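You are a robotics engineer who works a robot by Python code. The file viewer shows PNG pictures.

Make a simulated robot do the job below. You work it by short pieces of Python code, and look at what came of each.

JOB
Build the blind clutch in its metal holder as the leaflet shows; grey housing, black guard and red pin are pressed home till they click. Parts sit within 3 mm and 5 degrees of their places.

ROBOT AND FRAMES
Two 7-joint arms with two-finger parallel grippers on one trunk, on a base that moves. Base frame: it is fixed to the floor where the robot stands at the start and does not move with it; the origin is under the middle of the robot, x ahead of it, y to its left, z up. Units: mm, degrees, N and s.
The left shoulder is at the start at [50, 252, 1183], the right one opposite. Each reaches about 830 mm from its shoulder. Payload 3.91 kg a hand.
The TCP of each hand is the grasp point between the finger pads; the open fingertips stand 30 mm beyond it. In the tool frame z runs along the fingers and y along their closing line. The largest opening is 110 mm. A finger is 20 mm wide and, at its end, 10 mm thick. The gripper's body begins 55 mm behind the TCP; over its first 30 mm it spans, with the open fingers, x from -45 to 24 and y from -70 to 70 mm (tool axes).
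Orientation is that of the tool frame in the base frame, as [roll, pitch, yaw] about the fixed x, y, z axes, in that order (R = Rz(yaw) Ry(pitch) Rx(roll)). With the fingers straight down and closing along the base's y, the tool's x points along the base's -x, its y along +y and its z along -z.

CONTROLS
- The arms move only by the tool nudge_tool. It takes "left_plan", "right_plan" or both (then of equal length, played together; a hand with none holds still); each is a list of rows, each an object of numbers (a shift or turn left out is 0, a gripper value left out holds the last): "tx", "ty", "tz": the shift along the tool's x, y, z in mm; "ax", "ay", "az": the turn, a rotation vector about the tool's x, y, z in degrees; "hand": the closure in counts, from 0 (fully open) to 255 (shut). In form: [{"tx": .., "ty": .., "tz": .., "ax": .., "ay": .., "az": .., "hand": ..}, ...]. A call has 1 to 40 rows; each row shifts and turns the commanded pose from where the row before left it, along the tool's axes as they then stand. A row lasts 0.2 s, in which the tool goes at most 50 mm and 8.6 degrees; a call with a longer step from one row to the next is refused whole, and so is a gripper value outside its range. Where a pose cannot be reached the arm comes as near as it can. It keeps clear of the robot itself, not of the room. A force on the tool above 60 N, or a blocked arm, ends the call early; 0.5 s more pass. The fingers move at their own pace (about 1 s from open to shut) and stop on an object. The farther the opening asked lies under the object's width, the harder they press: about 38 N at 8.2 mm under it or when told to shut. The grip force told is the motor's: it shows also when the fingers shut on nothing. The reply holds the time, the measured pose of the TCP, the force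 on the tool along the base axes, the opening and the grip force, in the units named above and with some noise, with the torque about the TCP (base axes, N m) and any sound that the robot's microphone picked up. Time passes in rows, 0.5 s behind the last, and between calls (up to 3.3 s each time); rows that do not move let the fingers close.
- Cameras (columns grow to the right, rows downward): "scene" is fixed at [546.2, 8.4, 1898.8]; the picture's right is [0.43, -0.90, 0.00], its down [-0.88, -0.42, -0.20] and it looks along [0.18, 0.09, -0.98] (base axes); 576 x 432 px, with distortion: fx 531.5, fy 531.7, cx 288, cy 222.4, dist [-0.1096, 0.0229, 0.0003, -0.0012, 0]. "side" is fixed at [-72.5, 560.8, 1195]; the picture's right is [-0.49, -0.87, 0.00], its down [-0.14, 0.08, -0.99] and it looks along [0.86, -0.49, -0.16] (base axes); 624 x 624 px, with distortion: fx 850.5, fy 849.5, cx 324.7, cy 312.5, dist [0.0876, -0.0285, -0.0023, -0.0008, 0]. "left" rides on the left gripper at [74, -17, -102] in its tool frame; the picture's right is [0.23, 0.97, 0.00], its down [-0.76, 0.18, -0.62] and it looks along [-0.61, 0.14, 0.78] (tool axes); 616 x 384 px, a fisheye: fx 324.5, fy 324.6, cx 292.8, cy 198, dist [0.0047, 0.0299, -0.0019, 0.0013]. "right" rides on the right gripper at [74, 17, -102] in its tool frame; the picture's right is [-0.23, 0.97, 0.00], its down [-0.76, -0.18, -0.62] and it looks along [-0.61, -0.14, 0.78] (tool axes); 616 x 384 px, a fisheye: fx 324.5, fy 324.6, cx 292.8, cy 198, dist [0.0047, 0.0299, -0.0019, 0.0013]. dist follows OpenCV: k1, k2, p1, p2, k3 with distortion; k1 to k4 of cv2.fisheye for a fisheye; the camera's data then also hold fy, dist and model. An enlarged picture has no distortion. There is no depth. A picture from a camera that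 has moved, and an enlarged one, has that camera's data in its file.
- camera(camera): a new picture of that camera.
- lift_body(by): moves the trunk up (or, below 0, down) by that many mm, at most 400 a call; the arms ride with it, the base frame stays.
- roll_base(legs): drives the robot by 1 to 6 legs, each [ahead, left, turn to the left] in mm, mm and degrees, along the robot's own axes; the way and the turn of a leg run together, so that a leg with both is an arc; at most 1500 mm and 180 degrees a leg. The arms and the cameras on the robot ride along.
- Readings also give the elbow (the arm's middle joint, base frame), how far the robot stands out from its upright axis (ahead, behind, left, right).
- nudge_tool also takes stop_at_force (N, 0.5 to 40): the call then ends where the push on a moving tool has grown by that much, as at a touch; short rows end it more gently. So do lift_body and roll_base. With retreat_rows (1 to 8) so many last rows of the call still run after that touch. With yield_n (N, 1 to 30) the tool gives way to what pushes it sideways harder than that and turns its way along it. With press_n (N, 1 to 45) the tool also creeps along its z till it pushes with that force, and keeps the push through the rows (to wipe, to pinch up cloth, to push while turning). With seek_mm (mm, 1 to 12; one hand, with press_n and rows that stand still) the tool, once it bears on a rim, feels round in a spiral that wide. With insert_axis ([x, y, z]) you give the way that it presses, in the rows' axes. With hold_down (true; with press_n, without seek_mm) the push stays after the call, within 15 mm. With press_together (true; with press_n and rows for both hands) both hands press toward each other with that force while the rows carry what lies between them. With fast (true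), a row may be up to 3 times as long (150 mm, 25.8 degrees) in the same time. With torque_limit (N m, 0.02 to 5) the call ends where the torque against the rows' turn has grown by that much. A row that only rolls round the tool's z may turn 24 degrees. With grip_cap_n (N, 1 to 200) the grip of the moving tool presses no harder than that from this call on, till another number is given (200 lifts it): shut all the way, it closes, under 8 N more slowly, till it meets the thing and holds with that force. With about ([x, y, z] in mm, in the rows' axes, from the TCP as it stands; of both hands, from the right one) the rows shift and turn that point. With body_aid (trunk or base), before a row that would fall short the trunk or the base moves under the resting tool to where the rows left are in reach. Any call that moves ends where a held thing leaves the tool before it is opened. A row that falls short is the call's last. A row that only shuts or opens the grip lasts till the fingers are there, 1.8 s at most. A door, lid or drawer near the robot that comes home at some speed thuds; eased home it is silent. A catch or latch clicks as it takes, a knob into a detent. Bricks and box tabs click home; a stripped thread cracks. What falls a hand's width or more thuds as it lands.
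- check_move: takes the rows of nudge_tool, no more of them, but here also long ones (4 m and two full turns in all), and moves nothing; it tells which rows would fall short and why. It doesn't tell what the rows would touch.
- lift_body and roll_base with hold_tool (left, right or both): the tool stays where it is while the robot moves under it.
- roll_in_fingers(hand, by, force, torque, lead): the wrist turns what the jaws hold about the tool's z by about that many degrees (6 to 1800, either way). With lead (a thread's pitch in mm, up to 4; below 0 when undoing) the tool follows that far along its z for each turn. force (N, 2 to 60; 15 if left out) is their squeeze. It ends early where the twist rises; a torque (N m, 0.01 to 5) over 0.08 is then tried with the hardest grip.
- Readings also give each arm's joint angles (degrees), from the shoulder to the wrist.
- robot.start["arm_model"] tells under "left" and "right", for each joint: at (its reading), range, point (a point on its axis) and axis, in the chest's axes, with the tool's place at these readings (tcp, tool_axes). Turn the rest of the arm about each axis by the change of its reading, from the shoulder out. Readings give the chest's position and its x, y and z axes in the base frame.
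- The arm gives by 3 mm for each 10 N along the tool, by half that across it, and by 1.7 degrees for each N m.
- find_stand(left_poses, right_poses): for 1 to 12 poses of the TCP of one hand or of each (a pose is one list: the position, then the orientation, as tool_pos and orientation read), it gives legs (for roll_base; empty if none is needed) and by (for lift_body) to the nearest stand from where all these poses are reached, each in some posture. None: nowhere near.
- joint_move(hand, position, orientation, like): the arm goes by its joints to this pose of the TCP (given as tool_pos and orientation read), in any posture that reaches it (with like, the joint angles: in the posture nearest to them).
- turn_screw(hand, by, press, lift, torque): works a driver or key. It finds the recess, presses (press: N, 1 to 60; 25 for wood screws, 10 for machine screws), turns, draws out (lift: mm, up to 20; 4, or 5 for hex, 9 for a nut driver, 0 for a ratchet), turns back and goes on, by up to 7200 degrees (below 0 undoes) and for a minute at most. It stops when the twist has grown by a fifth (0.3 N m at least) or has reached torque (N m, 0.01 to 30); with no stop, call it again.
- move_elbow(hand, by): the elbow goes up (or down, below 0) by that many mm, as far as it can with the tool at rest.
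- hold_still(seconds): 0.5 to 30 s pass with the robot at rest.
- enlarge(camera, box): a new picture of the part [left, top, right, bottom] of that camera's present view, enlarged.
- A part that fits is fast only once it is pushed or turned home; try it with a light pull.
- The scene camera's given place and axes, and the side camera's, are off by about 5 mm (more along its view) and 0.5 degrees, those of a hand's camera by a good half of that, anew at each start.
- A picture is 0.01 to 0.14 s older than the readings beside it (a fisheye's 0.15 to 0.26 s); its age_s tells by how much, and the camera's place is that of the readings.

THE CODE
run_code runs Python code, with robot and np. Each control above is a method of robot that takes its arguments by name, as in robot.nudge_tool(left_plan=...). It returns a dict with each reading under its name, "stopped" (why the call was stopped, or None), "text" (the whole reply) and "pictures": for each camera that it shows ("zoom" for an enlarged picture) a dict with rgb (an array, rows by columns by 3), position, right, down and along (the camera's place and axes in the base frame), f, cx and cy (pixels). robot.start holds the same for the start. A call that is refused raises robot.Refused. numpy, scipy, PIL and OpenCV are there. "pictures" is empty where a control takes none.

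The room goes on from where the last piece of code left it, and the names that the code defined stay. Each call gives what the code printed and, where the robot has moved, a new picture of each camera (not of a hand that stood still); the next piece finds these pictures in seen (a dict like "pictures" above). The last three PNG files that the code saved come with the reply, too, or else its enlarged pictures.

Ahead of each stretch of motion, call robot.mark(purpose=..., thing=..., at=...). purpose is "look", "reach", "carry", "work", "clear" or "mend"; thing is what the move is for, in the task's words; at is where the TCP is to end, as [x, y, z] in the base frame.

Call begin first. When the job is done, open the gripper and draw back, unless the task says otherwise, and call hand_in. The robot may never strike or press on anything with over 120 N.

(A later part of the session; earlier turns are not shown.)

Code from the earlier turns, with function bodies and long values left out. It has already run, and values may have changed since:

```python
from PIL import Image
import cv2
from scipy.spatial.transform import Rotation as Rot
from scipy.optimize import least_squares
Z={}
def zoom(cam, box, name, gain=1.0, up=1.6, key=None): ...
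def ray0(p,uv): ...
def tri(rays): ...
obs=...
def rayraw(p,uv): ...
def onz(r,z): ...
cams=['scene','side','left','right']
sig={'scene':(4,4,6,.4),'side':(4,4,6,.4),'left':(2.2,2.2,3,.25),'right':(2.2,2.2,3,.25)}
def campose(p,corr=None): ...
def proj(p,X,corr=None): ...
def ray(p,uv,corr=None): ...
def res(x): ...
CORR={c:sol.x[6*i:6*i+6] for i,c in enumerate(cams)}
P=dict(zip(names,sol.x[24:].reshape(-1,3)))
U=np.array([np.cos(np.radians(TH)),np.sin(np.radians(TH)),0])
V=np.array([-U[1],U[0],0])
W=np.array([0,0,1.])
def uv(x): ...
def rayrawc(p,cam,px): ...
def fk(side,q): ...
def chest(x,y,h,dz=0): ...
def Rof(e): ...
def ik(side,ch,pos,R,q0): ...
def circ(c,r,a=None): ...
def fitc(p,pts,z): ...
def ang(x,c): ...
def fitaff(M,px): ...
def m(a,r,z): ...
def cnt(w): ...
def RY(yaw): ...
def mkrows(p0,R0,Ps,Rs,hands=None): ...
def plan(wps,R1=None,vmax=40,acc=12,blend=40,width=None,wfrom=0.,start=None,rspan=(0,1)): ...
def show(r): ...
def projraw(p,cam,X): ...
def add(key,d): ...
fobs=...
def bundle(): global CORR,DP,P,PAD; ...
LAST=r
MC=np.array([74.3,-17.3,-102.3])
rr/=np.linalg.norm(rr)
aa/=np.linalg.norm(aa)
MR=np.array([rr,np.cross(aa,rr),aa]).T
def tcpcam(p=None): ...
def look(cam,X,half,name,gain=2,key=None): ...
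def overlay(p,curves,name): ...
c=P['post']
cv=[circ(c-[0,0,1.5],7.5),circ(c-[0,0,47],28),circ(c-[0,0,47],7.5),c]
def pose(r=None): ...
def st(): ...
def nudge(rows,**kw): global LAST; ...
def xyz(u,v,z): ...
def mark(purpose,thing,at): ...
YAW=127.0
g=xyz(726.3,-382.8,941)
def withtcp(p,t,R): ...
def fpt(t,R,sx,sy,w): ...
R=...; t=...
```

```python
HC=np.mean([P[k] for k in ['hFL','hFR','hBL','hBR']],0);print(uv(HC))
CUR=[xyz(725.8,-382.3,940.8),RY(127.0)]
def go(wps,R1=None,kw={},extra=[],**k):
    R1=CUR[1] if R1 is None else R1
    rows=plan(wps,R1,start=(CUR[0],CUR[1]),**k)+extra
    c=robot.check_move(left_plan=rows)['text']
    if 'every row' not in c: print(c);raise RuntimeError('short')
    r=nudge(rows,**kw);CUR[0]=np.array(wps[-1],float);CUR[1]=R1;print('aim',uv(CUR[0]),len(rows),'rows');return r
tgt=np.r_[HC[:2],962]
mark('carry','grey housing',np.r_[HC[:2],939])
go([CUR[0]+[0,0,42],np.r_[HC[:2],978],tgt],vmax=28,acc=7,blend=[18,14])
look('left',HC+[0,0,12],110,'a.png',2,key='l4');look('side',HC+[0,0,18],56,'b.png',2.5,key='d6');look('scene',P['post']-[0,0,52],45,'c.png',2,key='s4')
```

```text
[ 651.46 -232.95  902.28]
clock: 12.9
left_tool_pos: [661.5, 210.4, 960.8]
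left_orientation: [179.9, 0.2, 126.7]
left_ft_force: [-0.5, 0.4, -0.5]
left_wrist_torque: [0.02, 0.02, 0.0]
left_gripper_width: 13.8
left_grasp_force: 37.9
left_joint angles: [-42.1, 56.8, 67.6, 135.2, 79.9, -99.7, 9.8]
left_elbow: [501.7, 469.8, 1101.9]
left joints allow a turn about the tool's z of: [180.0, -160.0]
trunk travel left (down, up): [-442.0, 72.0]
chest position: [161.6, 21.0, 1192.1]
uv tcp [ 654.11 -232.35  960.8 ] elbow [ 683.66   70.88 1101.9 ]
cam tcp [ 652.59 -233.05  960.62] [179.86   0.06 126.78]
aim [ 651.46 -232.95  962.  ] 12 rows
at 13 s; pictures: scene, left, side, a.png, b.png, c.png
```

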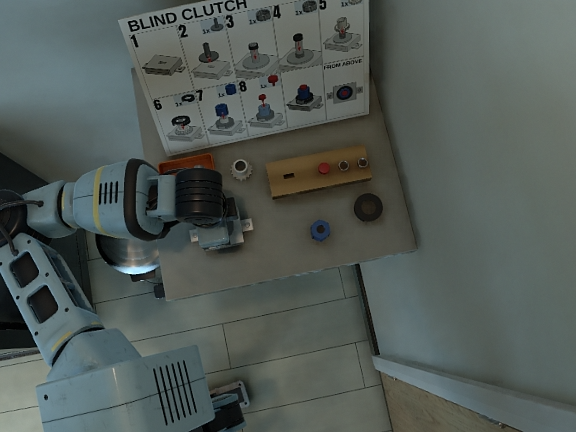

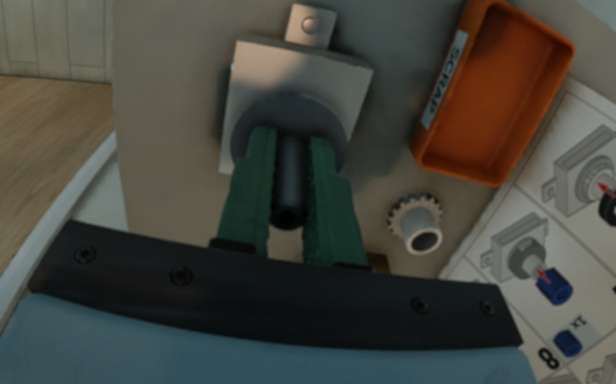

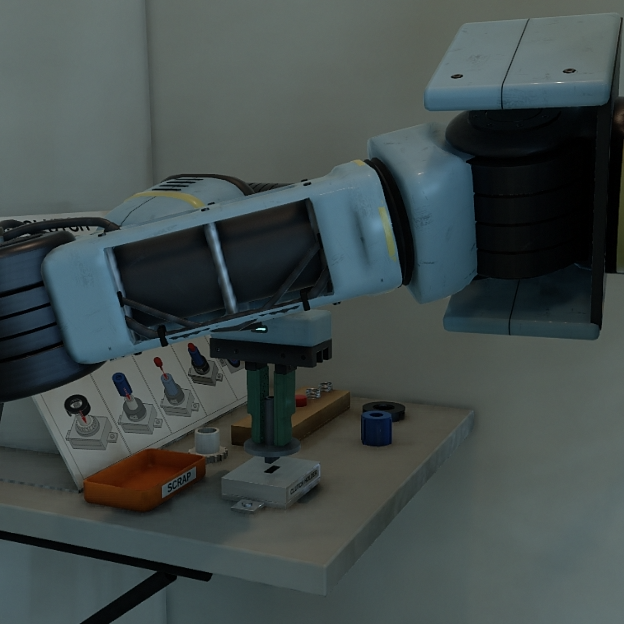

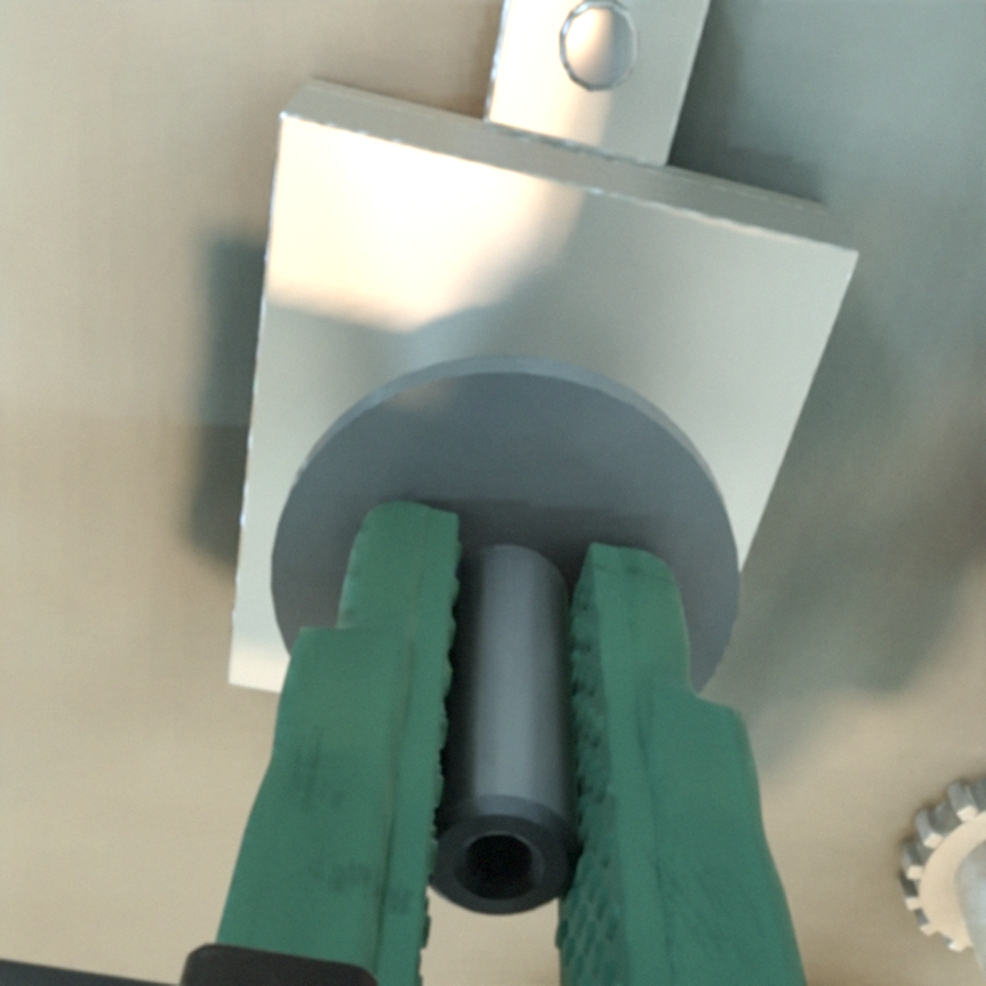

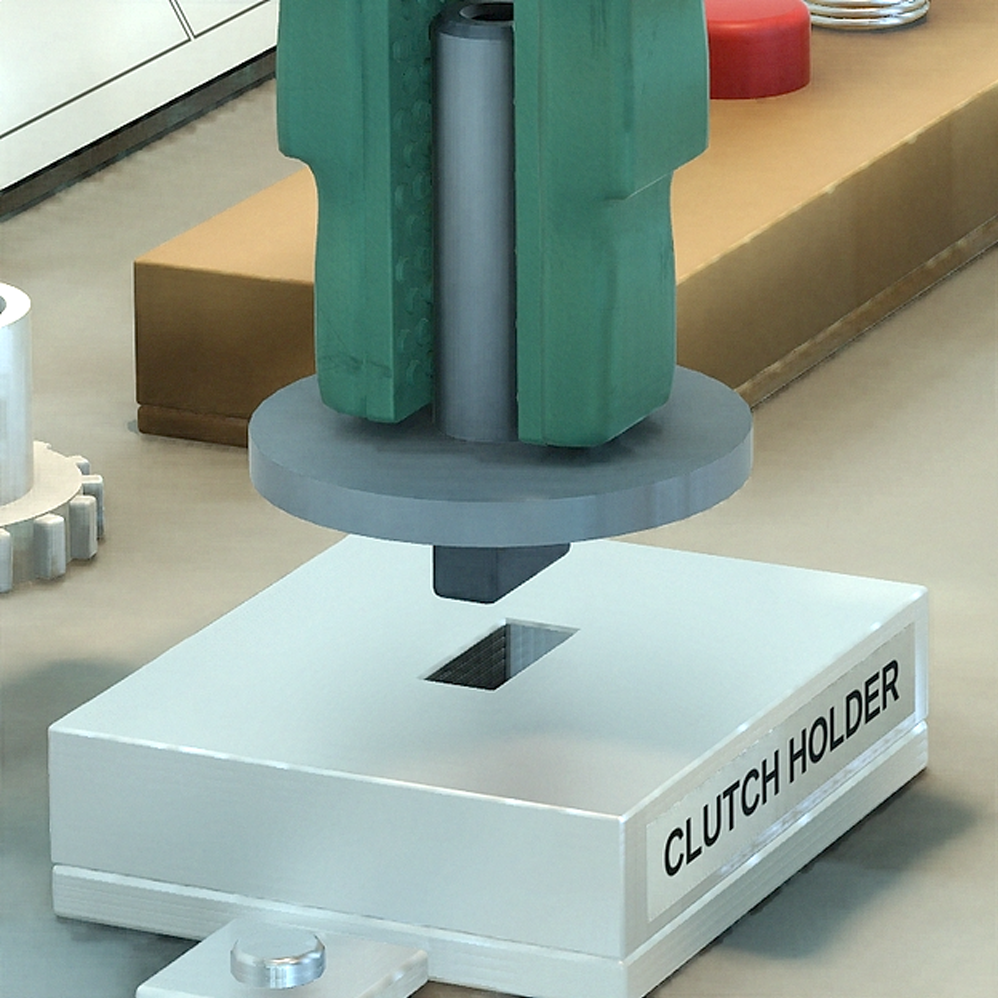

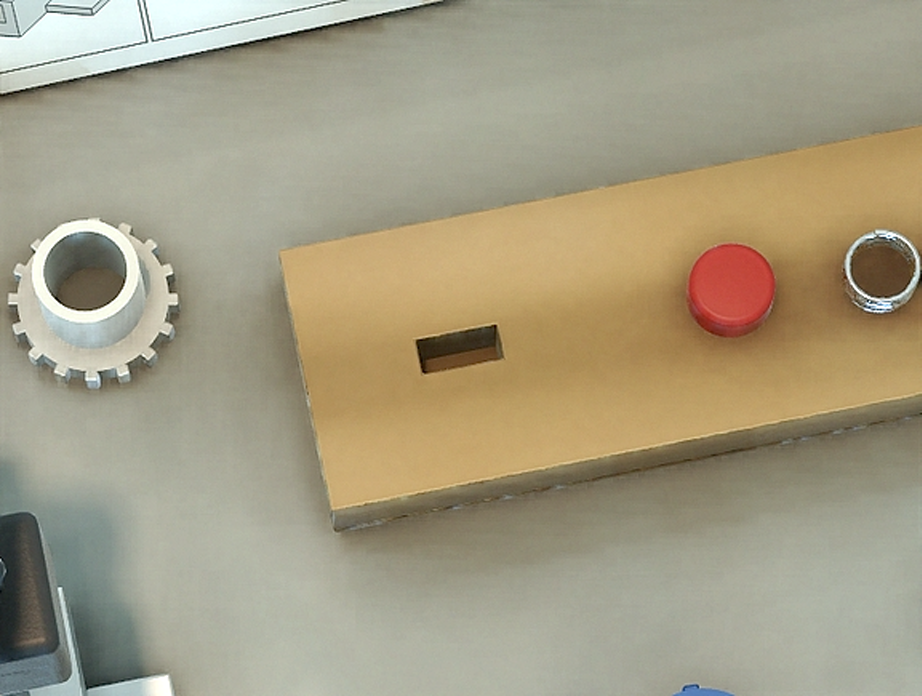

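```python
MOM={'m0':[Z['l0']['tcp'],pose(robot.start)],'m1':[Z['l1']['tcp']],'m2':[Z['l2']['tcp'],(np.array([809.1,133,999.6]),Rof([-179.8,.2,127.2]))],'m3':[Z['l3']['tcp'],(np.array([809.8,136.4,940.7]),Rof([179.9,.2,126.7]))],'m4':[Z['l4']['tcp'],pose(LAST)]}
for m_,ks in {'m0':['l0','f1','f2'],'m1':['l1'],'m2':['l2','d4'],'m3':['l3','d5'],'m4':['l4','d6']}.items():
    for k in ks: Z[k]['m']=m_
add('l3',{'bBL':(955,156),'post':(493,775)})
add('l4',{'hFL':(283,116),'hBL':(857,254),'hFR':(229,684)})
add('d6',{'hFL':(622,817),'hBL':(49,726),'hFR':(926,587),'slFL':(494,690),'slFR':(582,628),'slBL':(423,680),'slBR':(510,620)})
fobs+=[('d5',(407,680),1,1,13.8),('d5',(521,697),1,-1,13.8),('l3',(445,376),1,-1,13.8),('l3',(598,409),1,1,13.8),('d6',(395,424),1,1,13.8),('d6',(519,442),1,-1,13.8),('l4',(459,513),1,-1,13.8),('l4',(591,542),1,1,13.8)]
def mpose(pr,d):
    t=np.mean([a for a,b in pr],0);R=Rot.from_matrix([b for a,b in pr]).mean().as_matrix()
    return t+d[:3],Rot.from_rotvec(np.radians(d[3:])).as_matrix()@R
def bundle():
    global CORR,P,PAD,MP
    names=list(obs);X0=np.array([P[k] if k in P else tri([ray(Z[a],b) for a,b in obs[k]])[0] for k in names])
    lk=list(MOM);n0=27+6*len(lk);base={k:mpose(MOM[k],np.zeros(6)) for k in lk}
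    def res(x,verbose=False):
        corr={c:x[6*i:6*i+6] for i,c in enumerate(cams)};X=dict(zip(names,x[n0:].reshape(-1,3)));r=[];pad=x[24:27];dp=dict(zip(lk,x[27:n0].reshape(-1,6)))
        mp={k:(base[k][0]+dp[k][:3],Rot.from_rotvec(np.radians(dp[k][3:])).as_matrix()@base[k][1]) for k in lk}
        for c in cams: s=sig[c]; r+=list(corr[c]/np.array([s[0],s[1],s[2],s[3],s[3],s[3]]))
        r+=list(pad/[.3,.8,.2])
        for k in lk: r+=list(dp[k]/np.array([1,1,.8,.12,.12,.12])*len(MOM[k])**.5)
        pc={}
        def pj(a,Xp):
            if a not in pc:
                p=withtcp(Z[a],*mp[Z[a]['m']]) if Z[a]['cam']=='left' else Z[a];pc[a]=campose(p,corr)
            o,R=pc[a];p=Z[a];q=(Xp-o)@R;return (np.array([q[0]/q[2]*p['f']+p['cx'],q[1]/q[2]*p['f']+p['cy']])+.5)*p['up']-.5
        for k in names:
            for a,b in obs[k]:
                e=pj(a,X[k])-b;r+=list(e/1.5)
                if verbose and np.abs(e).max()>3: print('big',k,a,e)
        for a,b,sx,sy,w in fobs:
            t,R=mp[Z[a]['m']];e=pj(a,t+R@[sx*(10+pad[0]),sy*(w/2+pad[1]),30+pad[2]])-b;r+=list(e/(4. if a[0]=='f' else 2.))
            if verbose and np.abs(e).max()>3: print('fin',a,e)
        for g in (['hFL','hFR','hBL','hBR','slFL','slFR','slBL','slBR'],['bFL','bBL','bFR']):
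            hz=np.array([X[k][2] for k in g]); r+=list((hz-hz.mean())/.1)
        return mp if verbose else np.array(r)
    sol=least_squares(res,np.r_[np.concatenate([CORR[c] for c in cams]),np.zeros(n0-24),X0.ravel()],loss='soft_l1',max_nfev=40);MP=res(sol.x,True)
    CORR={c:sol.x[6*i:6*i+6] for i,c in enumerate(cams)};P=dict(zip(names,sol.x[n0:].reshape(-1,3)));PAD=sol.x[24:27]
    print(CORR,PAD,sol.cost)
    for k in lk: print(k,uv(MP[k][0]),Rot.from_matrix(MP[k][1]).as_euler('xyz',degrees=True),[uv(a-MP[k][0]) for a,b in MOM[k]])
    for k in P: print(k,uv(P[k]))
bundle()
HC=np.mean([P[k] for k in ['hFL','hFR','hBL','hBR']],0);print('HC',uv(HC))
t3,R3=MP['m3'];t4,R4=MP['m4'];mv=lambda X:t4+R4@R3.T@(X-t3)
print('top',uv(mv(P['post'])),'tab',uv(mv(P['post']-[0,0,64])))
c=mv(P['post']-[0,0,47]);cv=[circ(c,28),circ(c-[0,0,5],28),circ(mv(P['post']),6.2),HC]
overlay(withtcp(Z['l4'],t4,R4),cv,'a.png');overlay(Z['d6'],cv,'b.png')
```

```text
big slBL s1 [3.22 2.88]
big post l2 [-5.34  0.15]
big bFL l0 [-3.7  -1.39]
big red l1 [4.3  1.25]
fin l2 [-1.83 -6.88]
fin d4 [ 3.61 -0.76]
fin d4 [4.91 0.14]
fin d5 [-4.81  0.86]
{'scene': array([-1.71,  1.78, -0.7 , -0.16,  0.  ,  0.06]), 'side': array([-0.68,  0.71,  0.12, -0.22, -0.08,  0.05]), 'left': array([ 2.26, -1.43,  1.4 , -0.05, -0.22,  0.04]), 'right': array([-0.33, -0.13,  1.91,  0.07, -0.05, -0.02])} [-0.18  0.92 -0.02] 43.95430382754702
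m0 [ 546.1   -38.23 1217.77] [-179.96    0.04 -179.92] [array([0.03, 0.23, 0.6 ]), array([ 0.07, -0.58,  0.03])]
m1 [ 467.25 -487.89 1218.77] [-179.97   -0.05  131.  ] [array([-0.71, -0.47, -0.46])]
m2 [ 724.87 -383.72  999.71] [-179.78    0.23  127.18] [array([-0.98, -0.01, -0.2 ]), array([ 0.01,  0.48, -0.11])]
m3 [ 726.91 -382.21  941.11] [179.94   0.13 126.82] [array([-0.35, -1.42,  0.6 ]), array([ 0.58,  1.25, -0.41])]
m4 [ 652.67 -233.14  960.79] [179.87   0.12 126.73] [array([-0.08,  0.09, -0.17]), array([1.44, 0.79, 0.01])]
hFL [ 618.15 -193.51  902.18]
hFR [ 617.96 -272.64  902.14]
hBL [ 687.22 -193.58  902.15]
hBR [ 687.04 -272.64  902.16]
slFL [ 647.86 -222.36  902.2 ]
slFR [ 647.9 -244.   902.2]
slBL [ 657.03 -222.61  902.14]
slBR [ 657.26 -244.06  902.12]
post [ 727.04 -382.75  956.06]
spr [ 764.14 -294.27  911.34]
bFL [ 692.56 -343.1   903.88]
bBL [ 761.77 -343.31  903.92]
bFR [ 692.07 -542.01  903.88]
red [ 726.42 -451.93  914.9 ]
sp1 [ 723.87 -490.6   914.25]
sp2 [ 721.9  -528.34  913.66]
blue [ 610.27 -419.78  913.33]
guard [ 637.41 -523.1   892.83]
HC [ 652.59 -233.1   902.16]
top [ 652.78 -233.68  975.74] tab [ 652.86 -233.67  911.74]
at 13 s; pictures: a.png, b.png
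```

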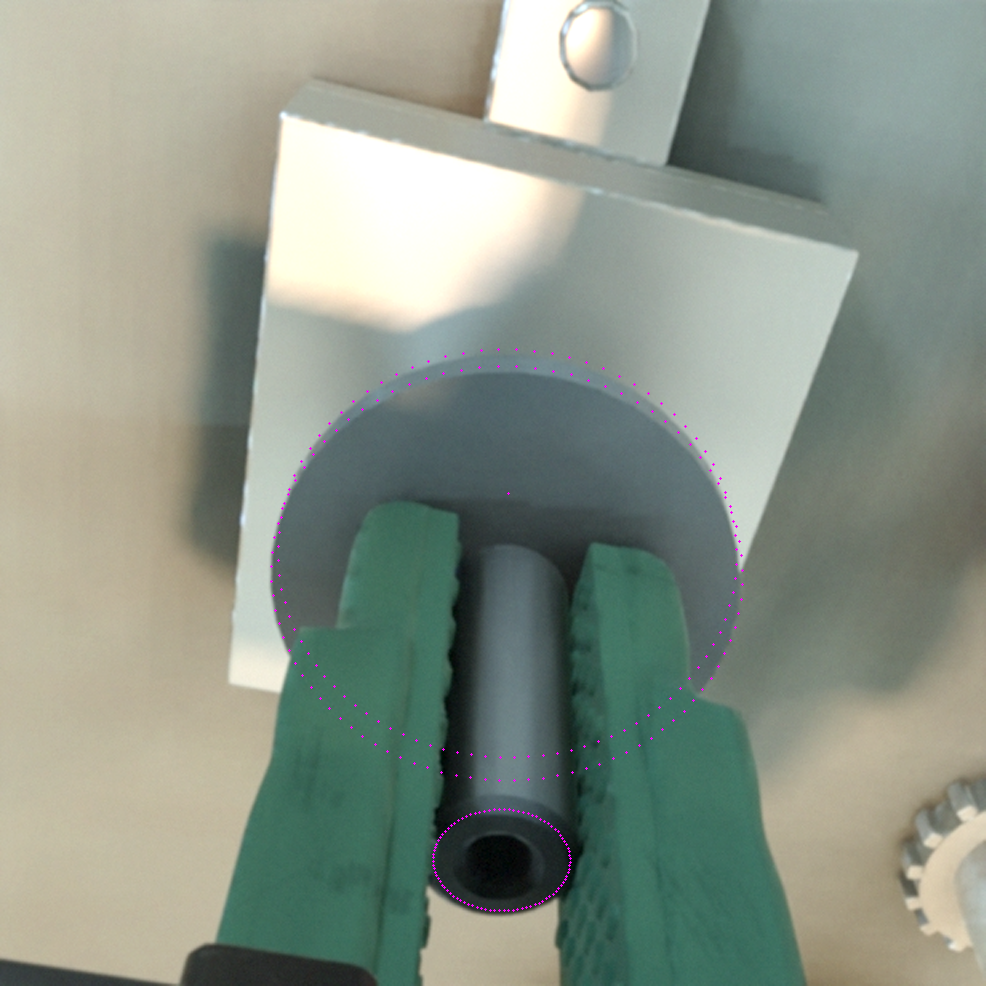

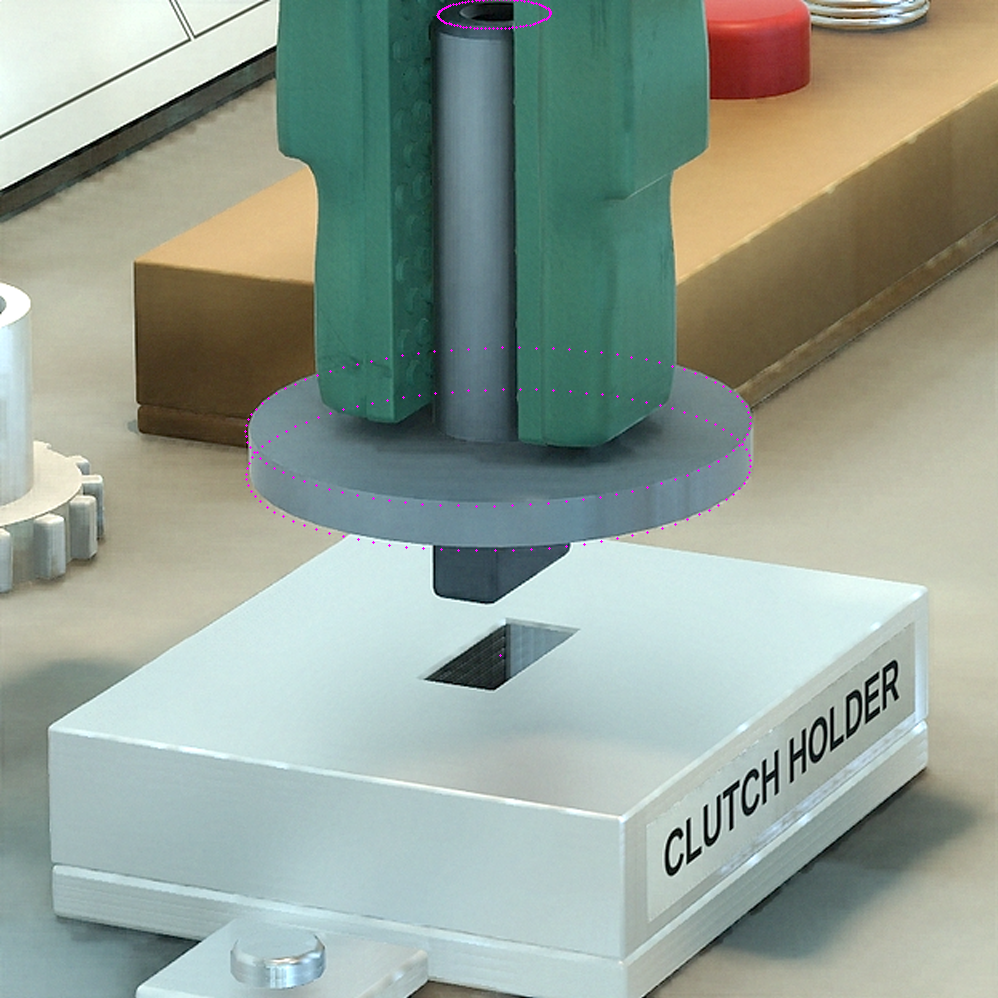

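```python
CUR[0]=MP['m4'][0].copy();CUR[1]=MP['m4'][1].copy()
a=CUR[0]+xyz(-.35,.9,-5)
r=go([a,a+[0,0,-17.5]],RY(126.8),vmax=4,acc=4,blend=1,kw=dict(stop_at_force=6))
look('side',HC+[0,0,18],56,'b.png',2.5,key='d7')
```

```text
clock: 14.5
left_tool_pos: [659.6, 209.5, 939.0]
left_orientation: [179.9, 0.3, 126.7]
left_ft_force: [2.8, -0.3, 3.7]
left_wrist_torque: [-0.03, -0.06, 0.0]
left_gripper_width: 13.8
left_grasp_force: 37.5
left_joint angles: [-42.6, 56.1, 63.8, 134.7, 76.7, -96.5, 9.2]
left_elbow: [494.2, 467.5, 1099.0]
left joints allow a turn about the tool's z of: [180.0, -170.0]
trunk travel left (down, up): [-442.0, 72.0]
chest position: [161.5, 21.1, 1192.1]
uv tcp [ 652.05 -231.92  939.  ] elbow [ 676.3    73.58 1099.  ]
cam tcp [ 652.88 -232.55  940.4 ] [179.89   0.2  126.81]
aim [ 652.32 -232.24  938.29] 7 rows
at 15 s; pictures: scene, left, side, b.png
```

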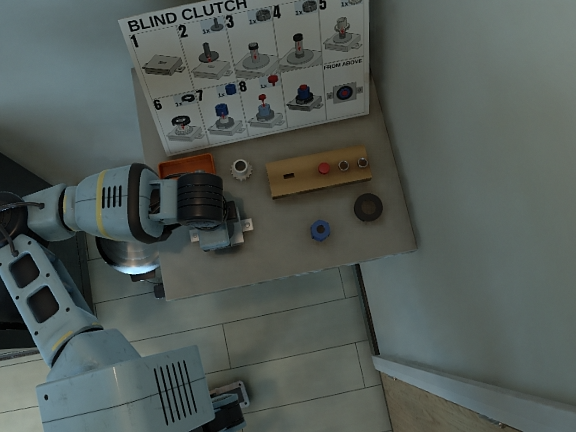

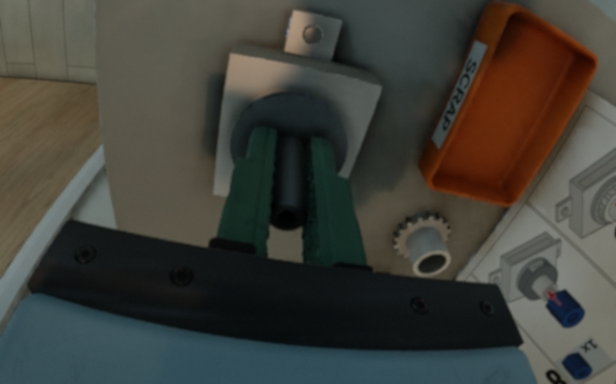

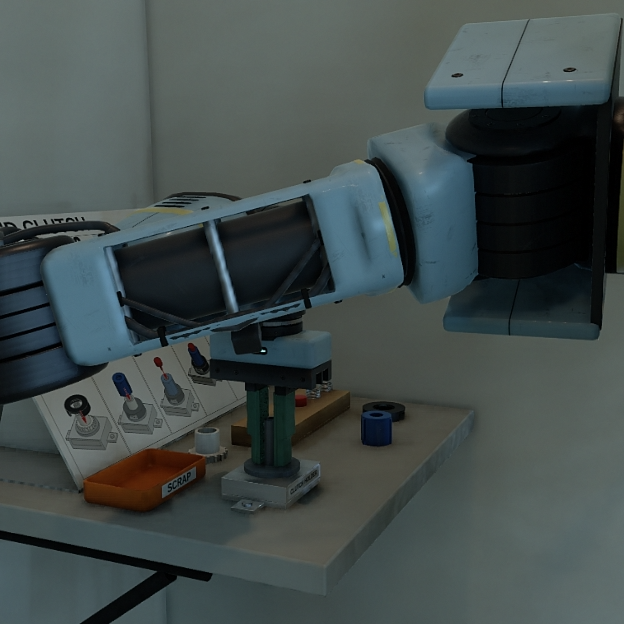

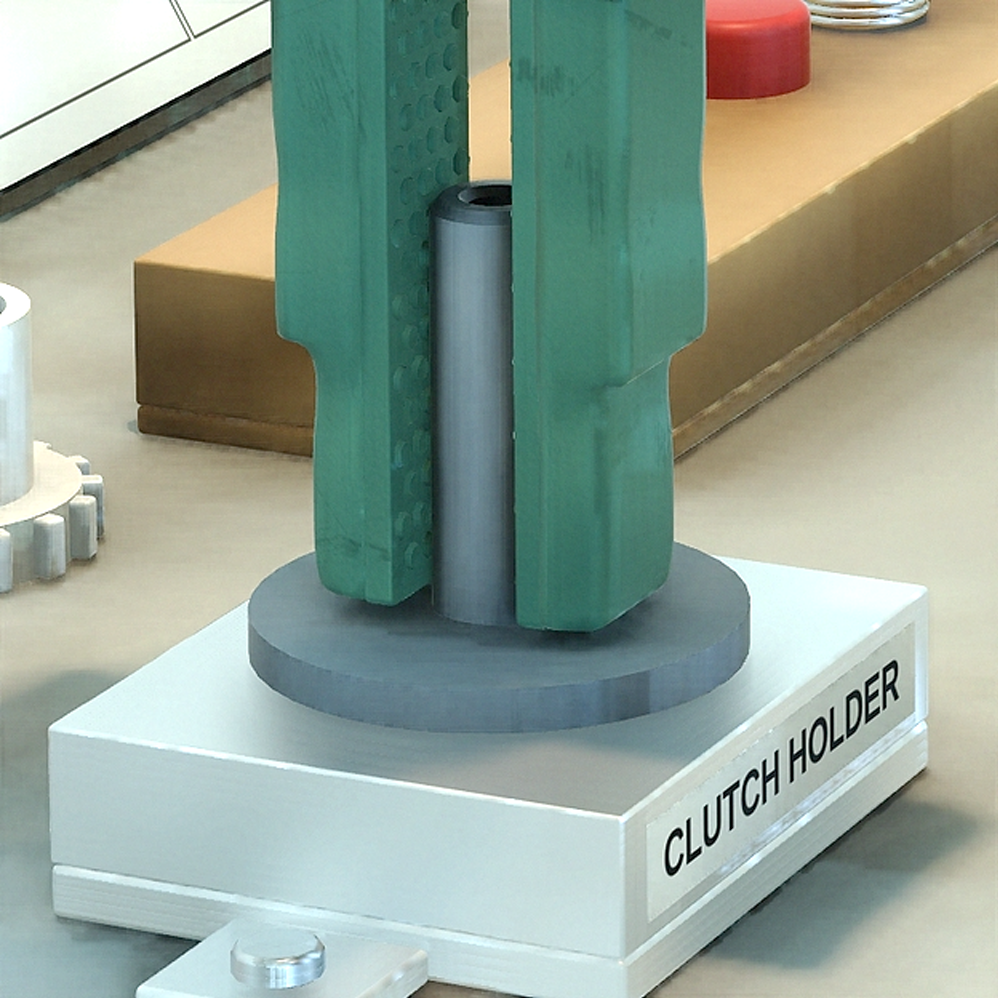

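```python
mark('work','grey housing',np.r_[HC[:2],938])
r=nudge([{'tz':1.5}]*6,stop_at_force=25)
look('side',HC+[0,0,18],56,'b.png',2.5,key='d7')
```

```text
clock: 15.9
left_tool_pos: [661.0, 210.1, 939.7]
left_orientation: [179.9, 0.2, 126.8]
left_ft_force: [-0.9, 3.4, 26.1]
left_wrist_torque: [-0.02, 0.09, 0.0]
left_gripper_width: 13.8
left_grasp_force: 37.6
left_joint angles: [-42.5, 56.2, 63.4, 134.3, 76.5, -96.2, 9.0]
left_elbow: [494.2, 467.5, 1099.0]
left joints allow a turn about the tool's z of: [180.0, -170.0]
trunk travel left (down, up): [-442.0, 72.0]
chest position: [159.5, 20.2, 1190.5]
heard: snap
uv tcp [ 653.53 -232.29  939.7 ] elbow [ 676.3    73.58 1099.  ]
cam tcp [ 652.7  -232.37  939.41] [179.85   0.2  126.79]
at 16 s; pictures: scene, side, b.png
```

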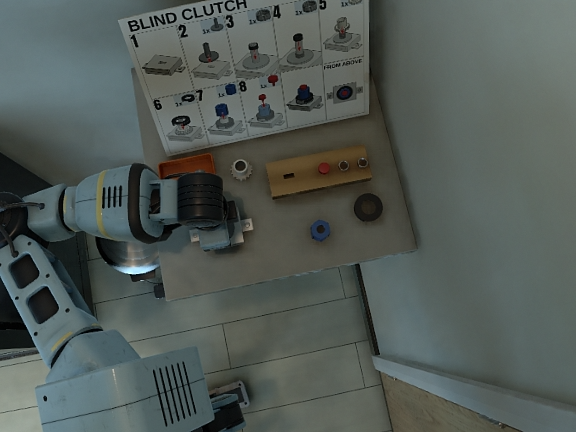

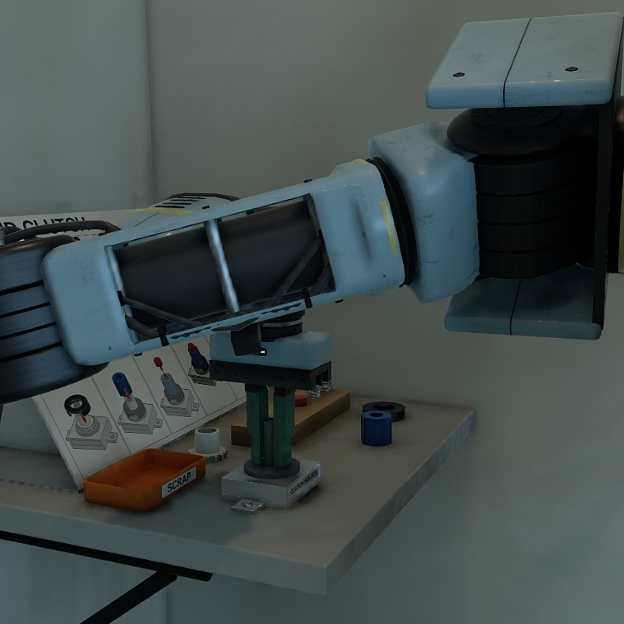

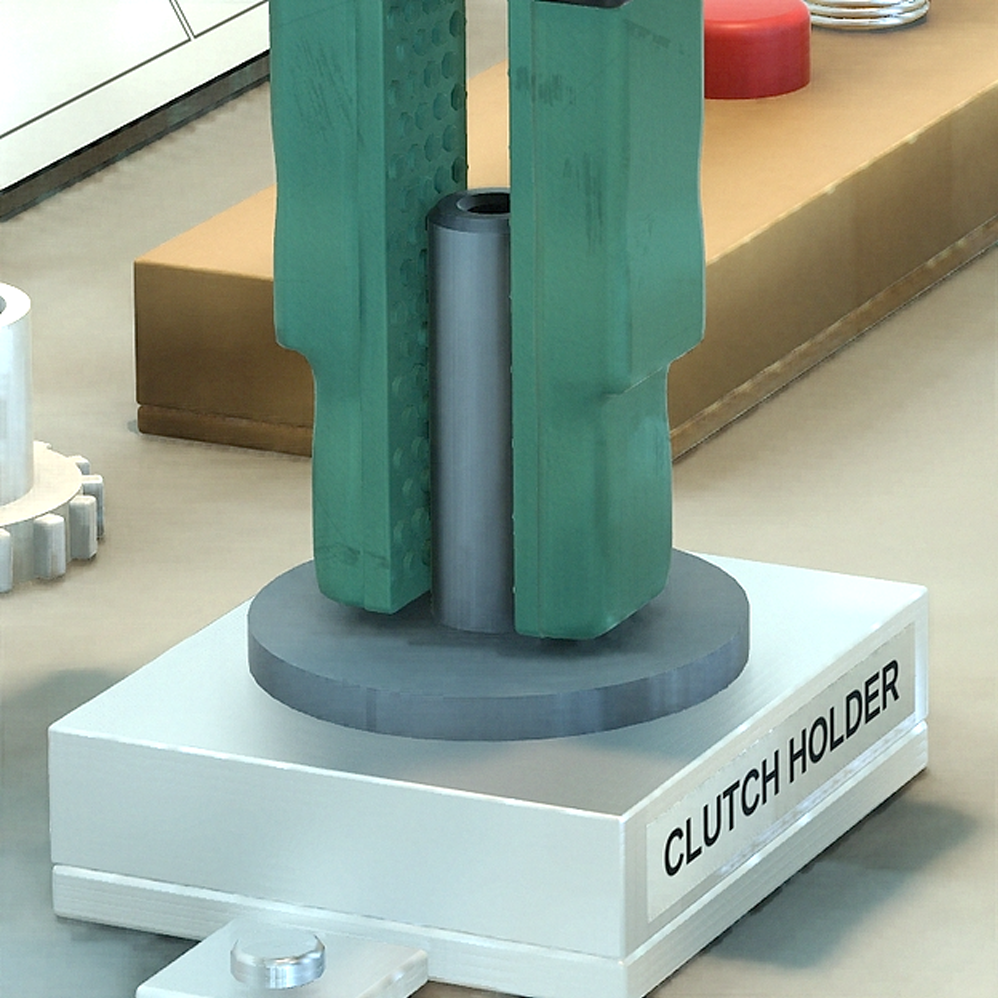

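```python
r=nudge([{'tz':-1.6}])
fz=r['left_ft_force'][2]
if fz>5:
    d=(fz+4)*0.33
    r=nudge([{'tz':-d/2}]*2+[{},{}]);print(d)
look('side',HC+[0,0,18],56,'b.png',2.5,key='d7')
```

```text
clock: 16.4
left_tool_pos: [661.0, 210.1, 939.7]
left_orientation: [179.9, 0.2, 126.8]
left_ft_force: [1.6, 1.5, 21.8]
left_wrist_torque: [-0.03, 0.05, 0.03]
left_gripper_width: 13.8
left_grasp_force: 38.0
left_joint angles: [-42.5, 56.0, 63.5, 134.4, 76.5, -96.2, 8.9]
left_elbow: [491.0, 466.5, 1100.7]
left joints allow a turn about the tool's z of: [180.0, -170.0]
trunk travel left (down, up): [-442.0, 72.0]
chest position: [159.9, 19.8, 1190.3]
uv tcp [ 653.53 -232.29  939.7 ] elbow [ 673.14   74.72 1100.7 ]
cam tcp [ 652.7  -232.3   939.46] [179.83   0.24 126.79]
clock: 17.3
left_tool_pos: [661.0, 210.2, 939.7]
left_orientation: [180.0, 0.2, 126.7]
left_ft_force: [-0.4, -2.9, 0.0]
left_mean force: [-0.45, -3.01, -0.09]
left_wrist_torque: [-0.06, -0.07, 0.04]
left_gripper_width: 13.8
left_grasp_force: 37.8
left_joint angles: [-42.4, 55.9, 63.6, 134.6, 76.6, -96.3, 8.9]
left_elbow: [489.6, 469.1, 1098.9]
left joints allow a turn about the tool's z of: [180.0, -170.0]
trunk travel left (down, up): [-442.0, 72.0]
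chest position: [161.7, 18.9, 1190.6]
uv tcp [ 653.59 -232.21  939.7 ] elbow [ 673.6    77.64 1098.9 ]
cam tcp [ 652.85 -232.3   939.42] [179.94   0.23 126.77]
8.514000000000001
at 17 s; pictures: scene, side, b.png
```

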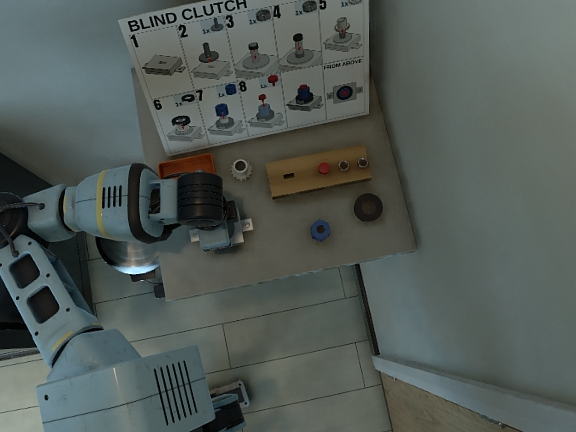

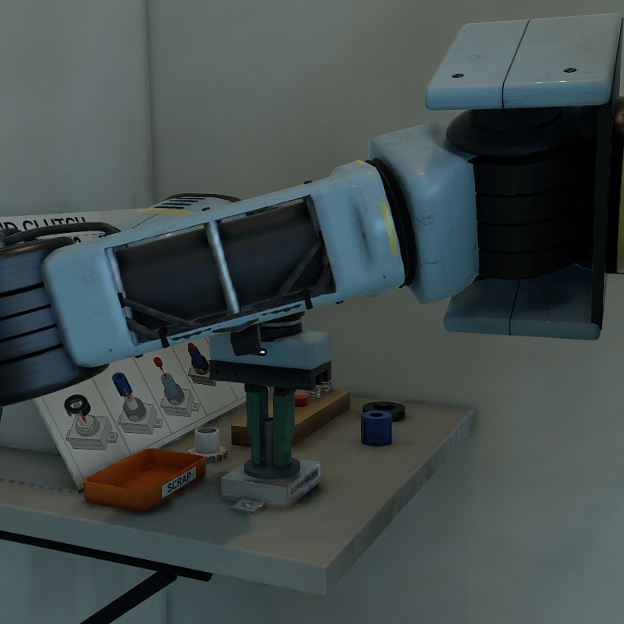

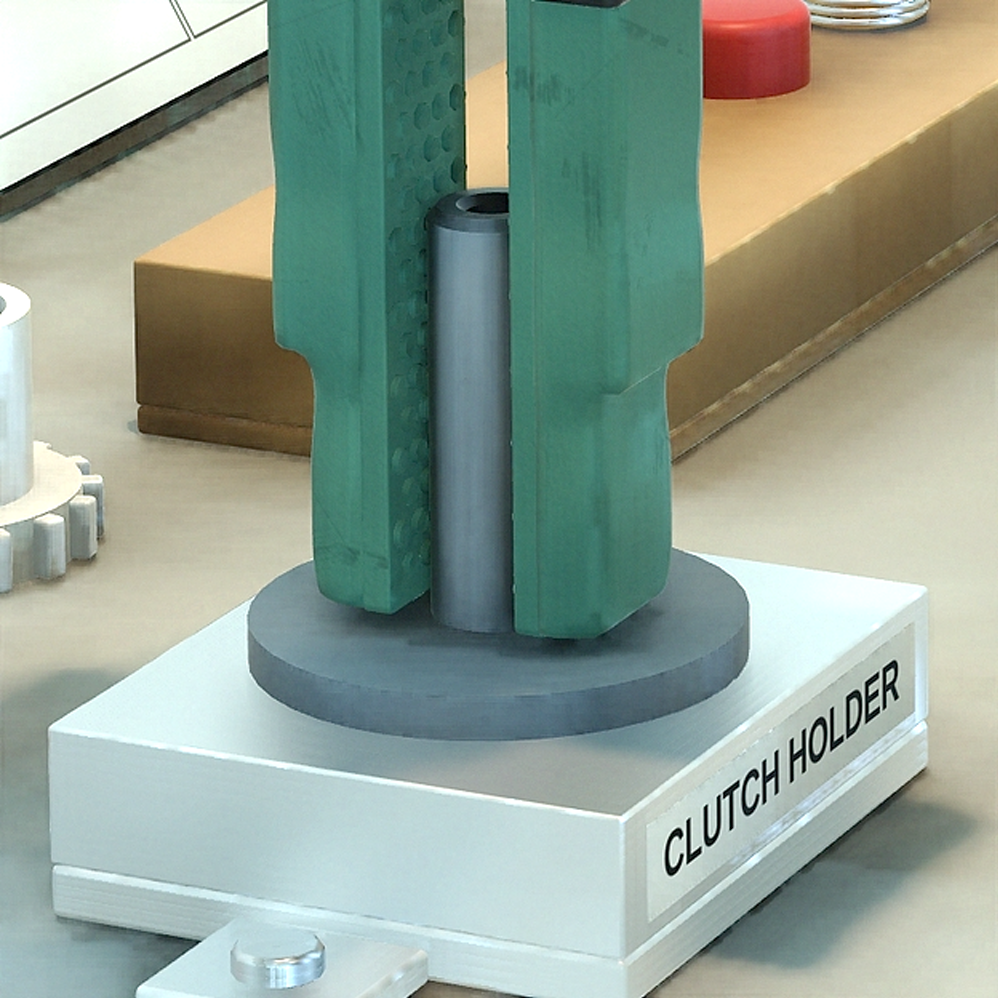

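```python
r=nudge([{'tz':-1.6},{},{}])
CUR[0]=CUR[0]+[0,0,-9+1.6+8.51+1.6];print(uv(CUR[0]))
```

```text
clock: 18.0
left_tool_pos: [661.0, 210.2, 939.7]
left_orientation: [180.0, 0.2, 126.8]
left_ft_force: [2.6, -3.4, -5.1]
left_mean force: [1.6, -3.21, -5.03]
left_wrist_torque: [-0.08, -0.08, 0.02]
left_gripper_width: 13.8
left_grasp_force: 38.2
left_joint angles: [-42.4, 55.8, 63.6, 134.7, 76.6, -96.4, 9.0]
left_elbow: [489.6, 469.1, 1098.9]
left joints allow a turn about the tool's z of: [180.0, -170.0]
trunk travel left (down, up): [-442.0, 72.0]
chest position: [162.4, 18.7, 1191.5]
uv tcp [ 653.59 -232.21  939.7 ] elbow [ 673.6    77.64 1098.9 ]
cam tcp [ 652.75 -232.33  939.43] [179.93   0.24 126.79]
[ 652.32 -232.24  941.  ]
at 18 s; pictures: scene, side
```

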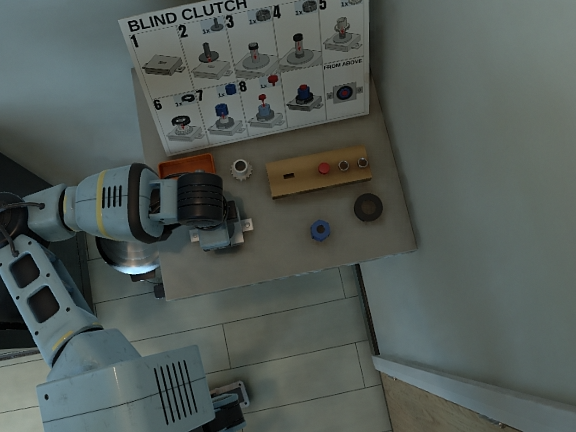

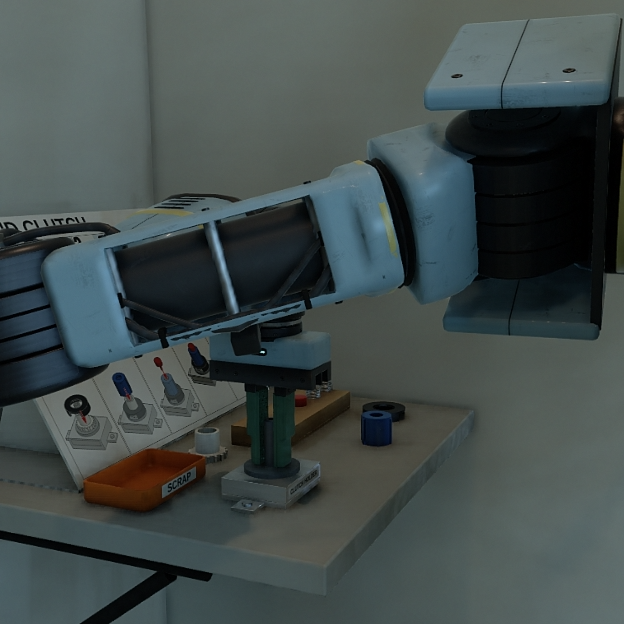

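```python
mark('clear','grey housing',CUR[0])
nudge([{'hand':cnt(34)}])
s1=P['sp1'];mark('reach','first spring',np.r_[s1[:2],935.5])
go([xyz(652.3,-275,975),np.r_[s1[:2],978],np.r_[s1[:2],953]],RY(127.0),vmax=36,acc=10,blend=[18,24])
def moment(m,keys):
    MOM[m]=[tcpcam(),pose(LAST)]
    for k in keys: Z[k]['m']=m
look('left',s1+[0,0,3],90,'a.png',2,key='l5');look('side',s1+[0,0,5],40,'b.png',2.5,key='d8');look('scene',HC+[0,0,30],36,'c.png',1.5,key='s5');look('side',HC+[0,0,30],56,None,2.5,key='d9')
moment('m5',['l5','d8'])
```

```text
clock: 19.0
left_tool_pos: [660.4, 210.7, 939.1]
left_orientation: [180.0, 0.2, 126.7]
left_ft_force: [0.0, 0.8, -0.2]
left_mean force: [0.32, -0.34, -0.38]
left_wrist_torque: [0.0, 0.02, -0.03]
left_gripper_width: 33.7
left_grasp_force: 0.1
left_joint angles: [-42.4, 55.7, 63.6, 134.7, 76.6, -96.4, 8.8]
left_elbow: [492.8, 470.1, 1100.7]
left joints allow a turn about the tool's z of: [180.0, -170.0]
trunk travel left (down, up): [-442.0, 72.0]
chest position: [161.9, 19.0, 1191.6]
uv tcp [ 653.42 -231.45  939.1 ] elbow [ 676.75   76.5  1100.7 ]
cam tcp [ 652.44 -231.36  939.02] [179.96   0.32 126.81]
clock: 21.9
left_tool_pos: [873.6, 48.5, 953.6]
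left_orientation: [180.0, 0.0, 127.1]
left_ft_force: [0.3, 0.0, 0.0]
left_wrist_torque: [-0.04, 0.01, 0.02]
left_gripper_width: 33.7
left_grasp_force: 0.0
left_joint angles: [-47.6, 108.2, 54.9, 81.3, 98.9, -75.9, 2.7]
left_elbow: [680.5, 277.1, 1211.1]
left joints allow a turn about the tool's z of: [170.0, -170.0]
trunk travel left (down, up): [-442.0, 72.0]
chest position: [161.4, 19.4, 1192.0]
uv tcp [ 725.17 -489.55  953.6 ] elbow [ 709.57 -190.71 1211.1 ]
cam tcp [ 724.18 -489.94  953.78] [-180.     -0.02  127.28]
aim [ 723.87 -490.6   953.  ] 12 rows
at 22 s; pictures: scene, left, side, a.png, b.png, c.png
```

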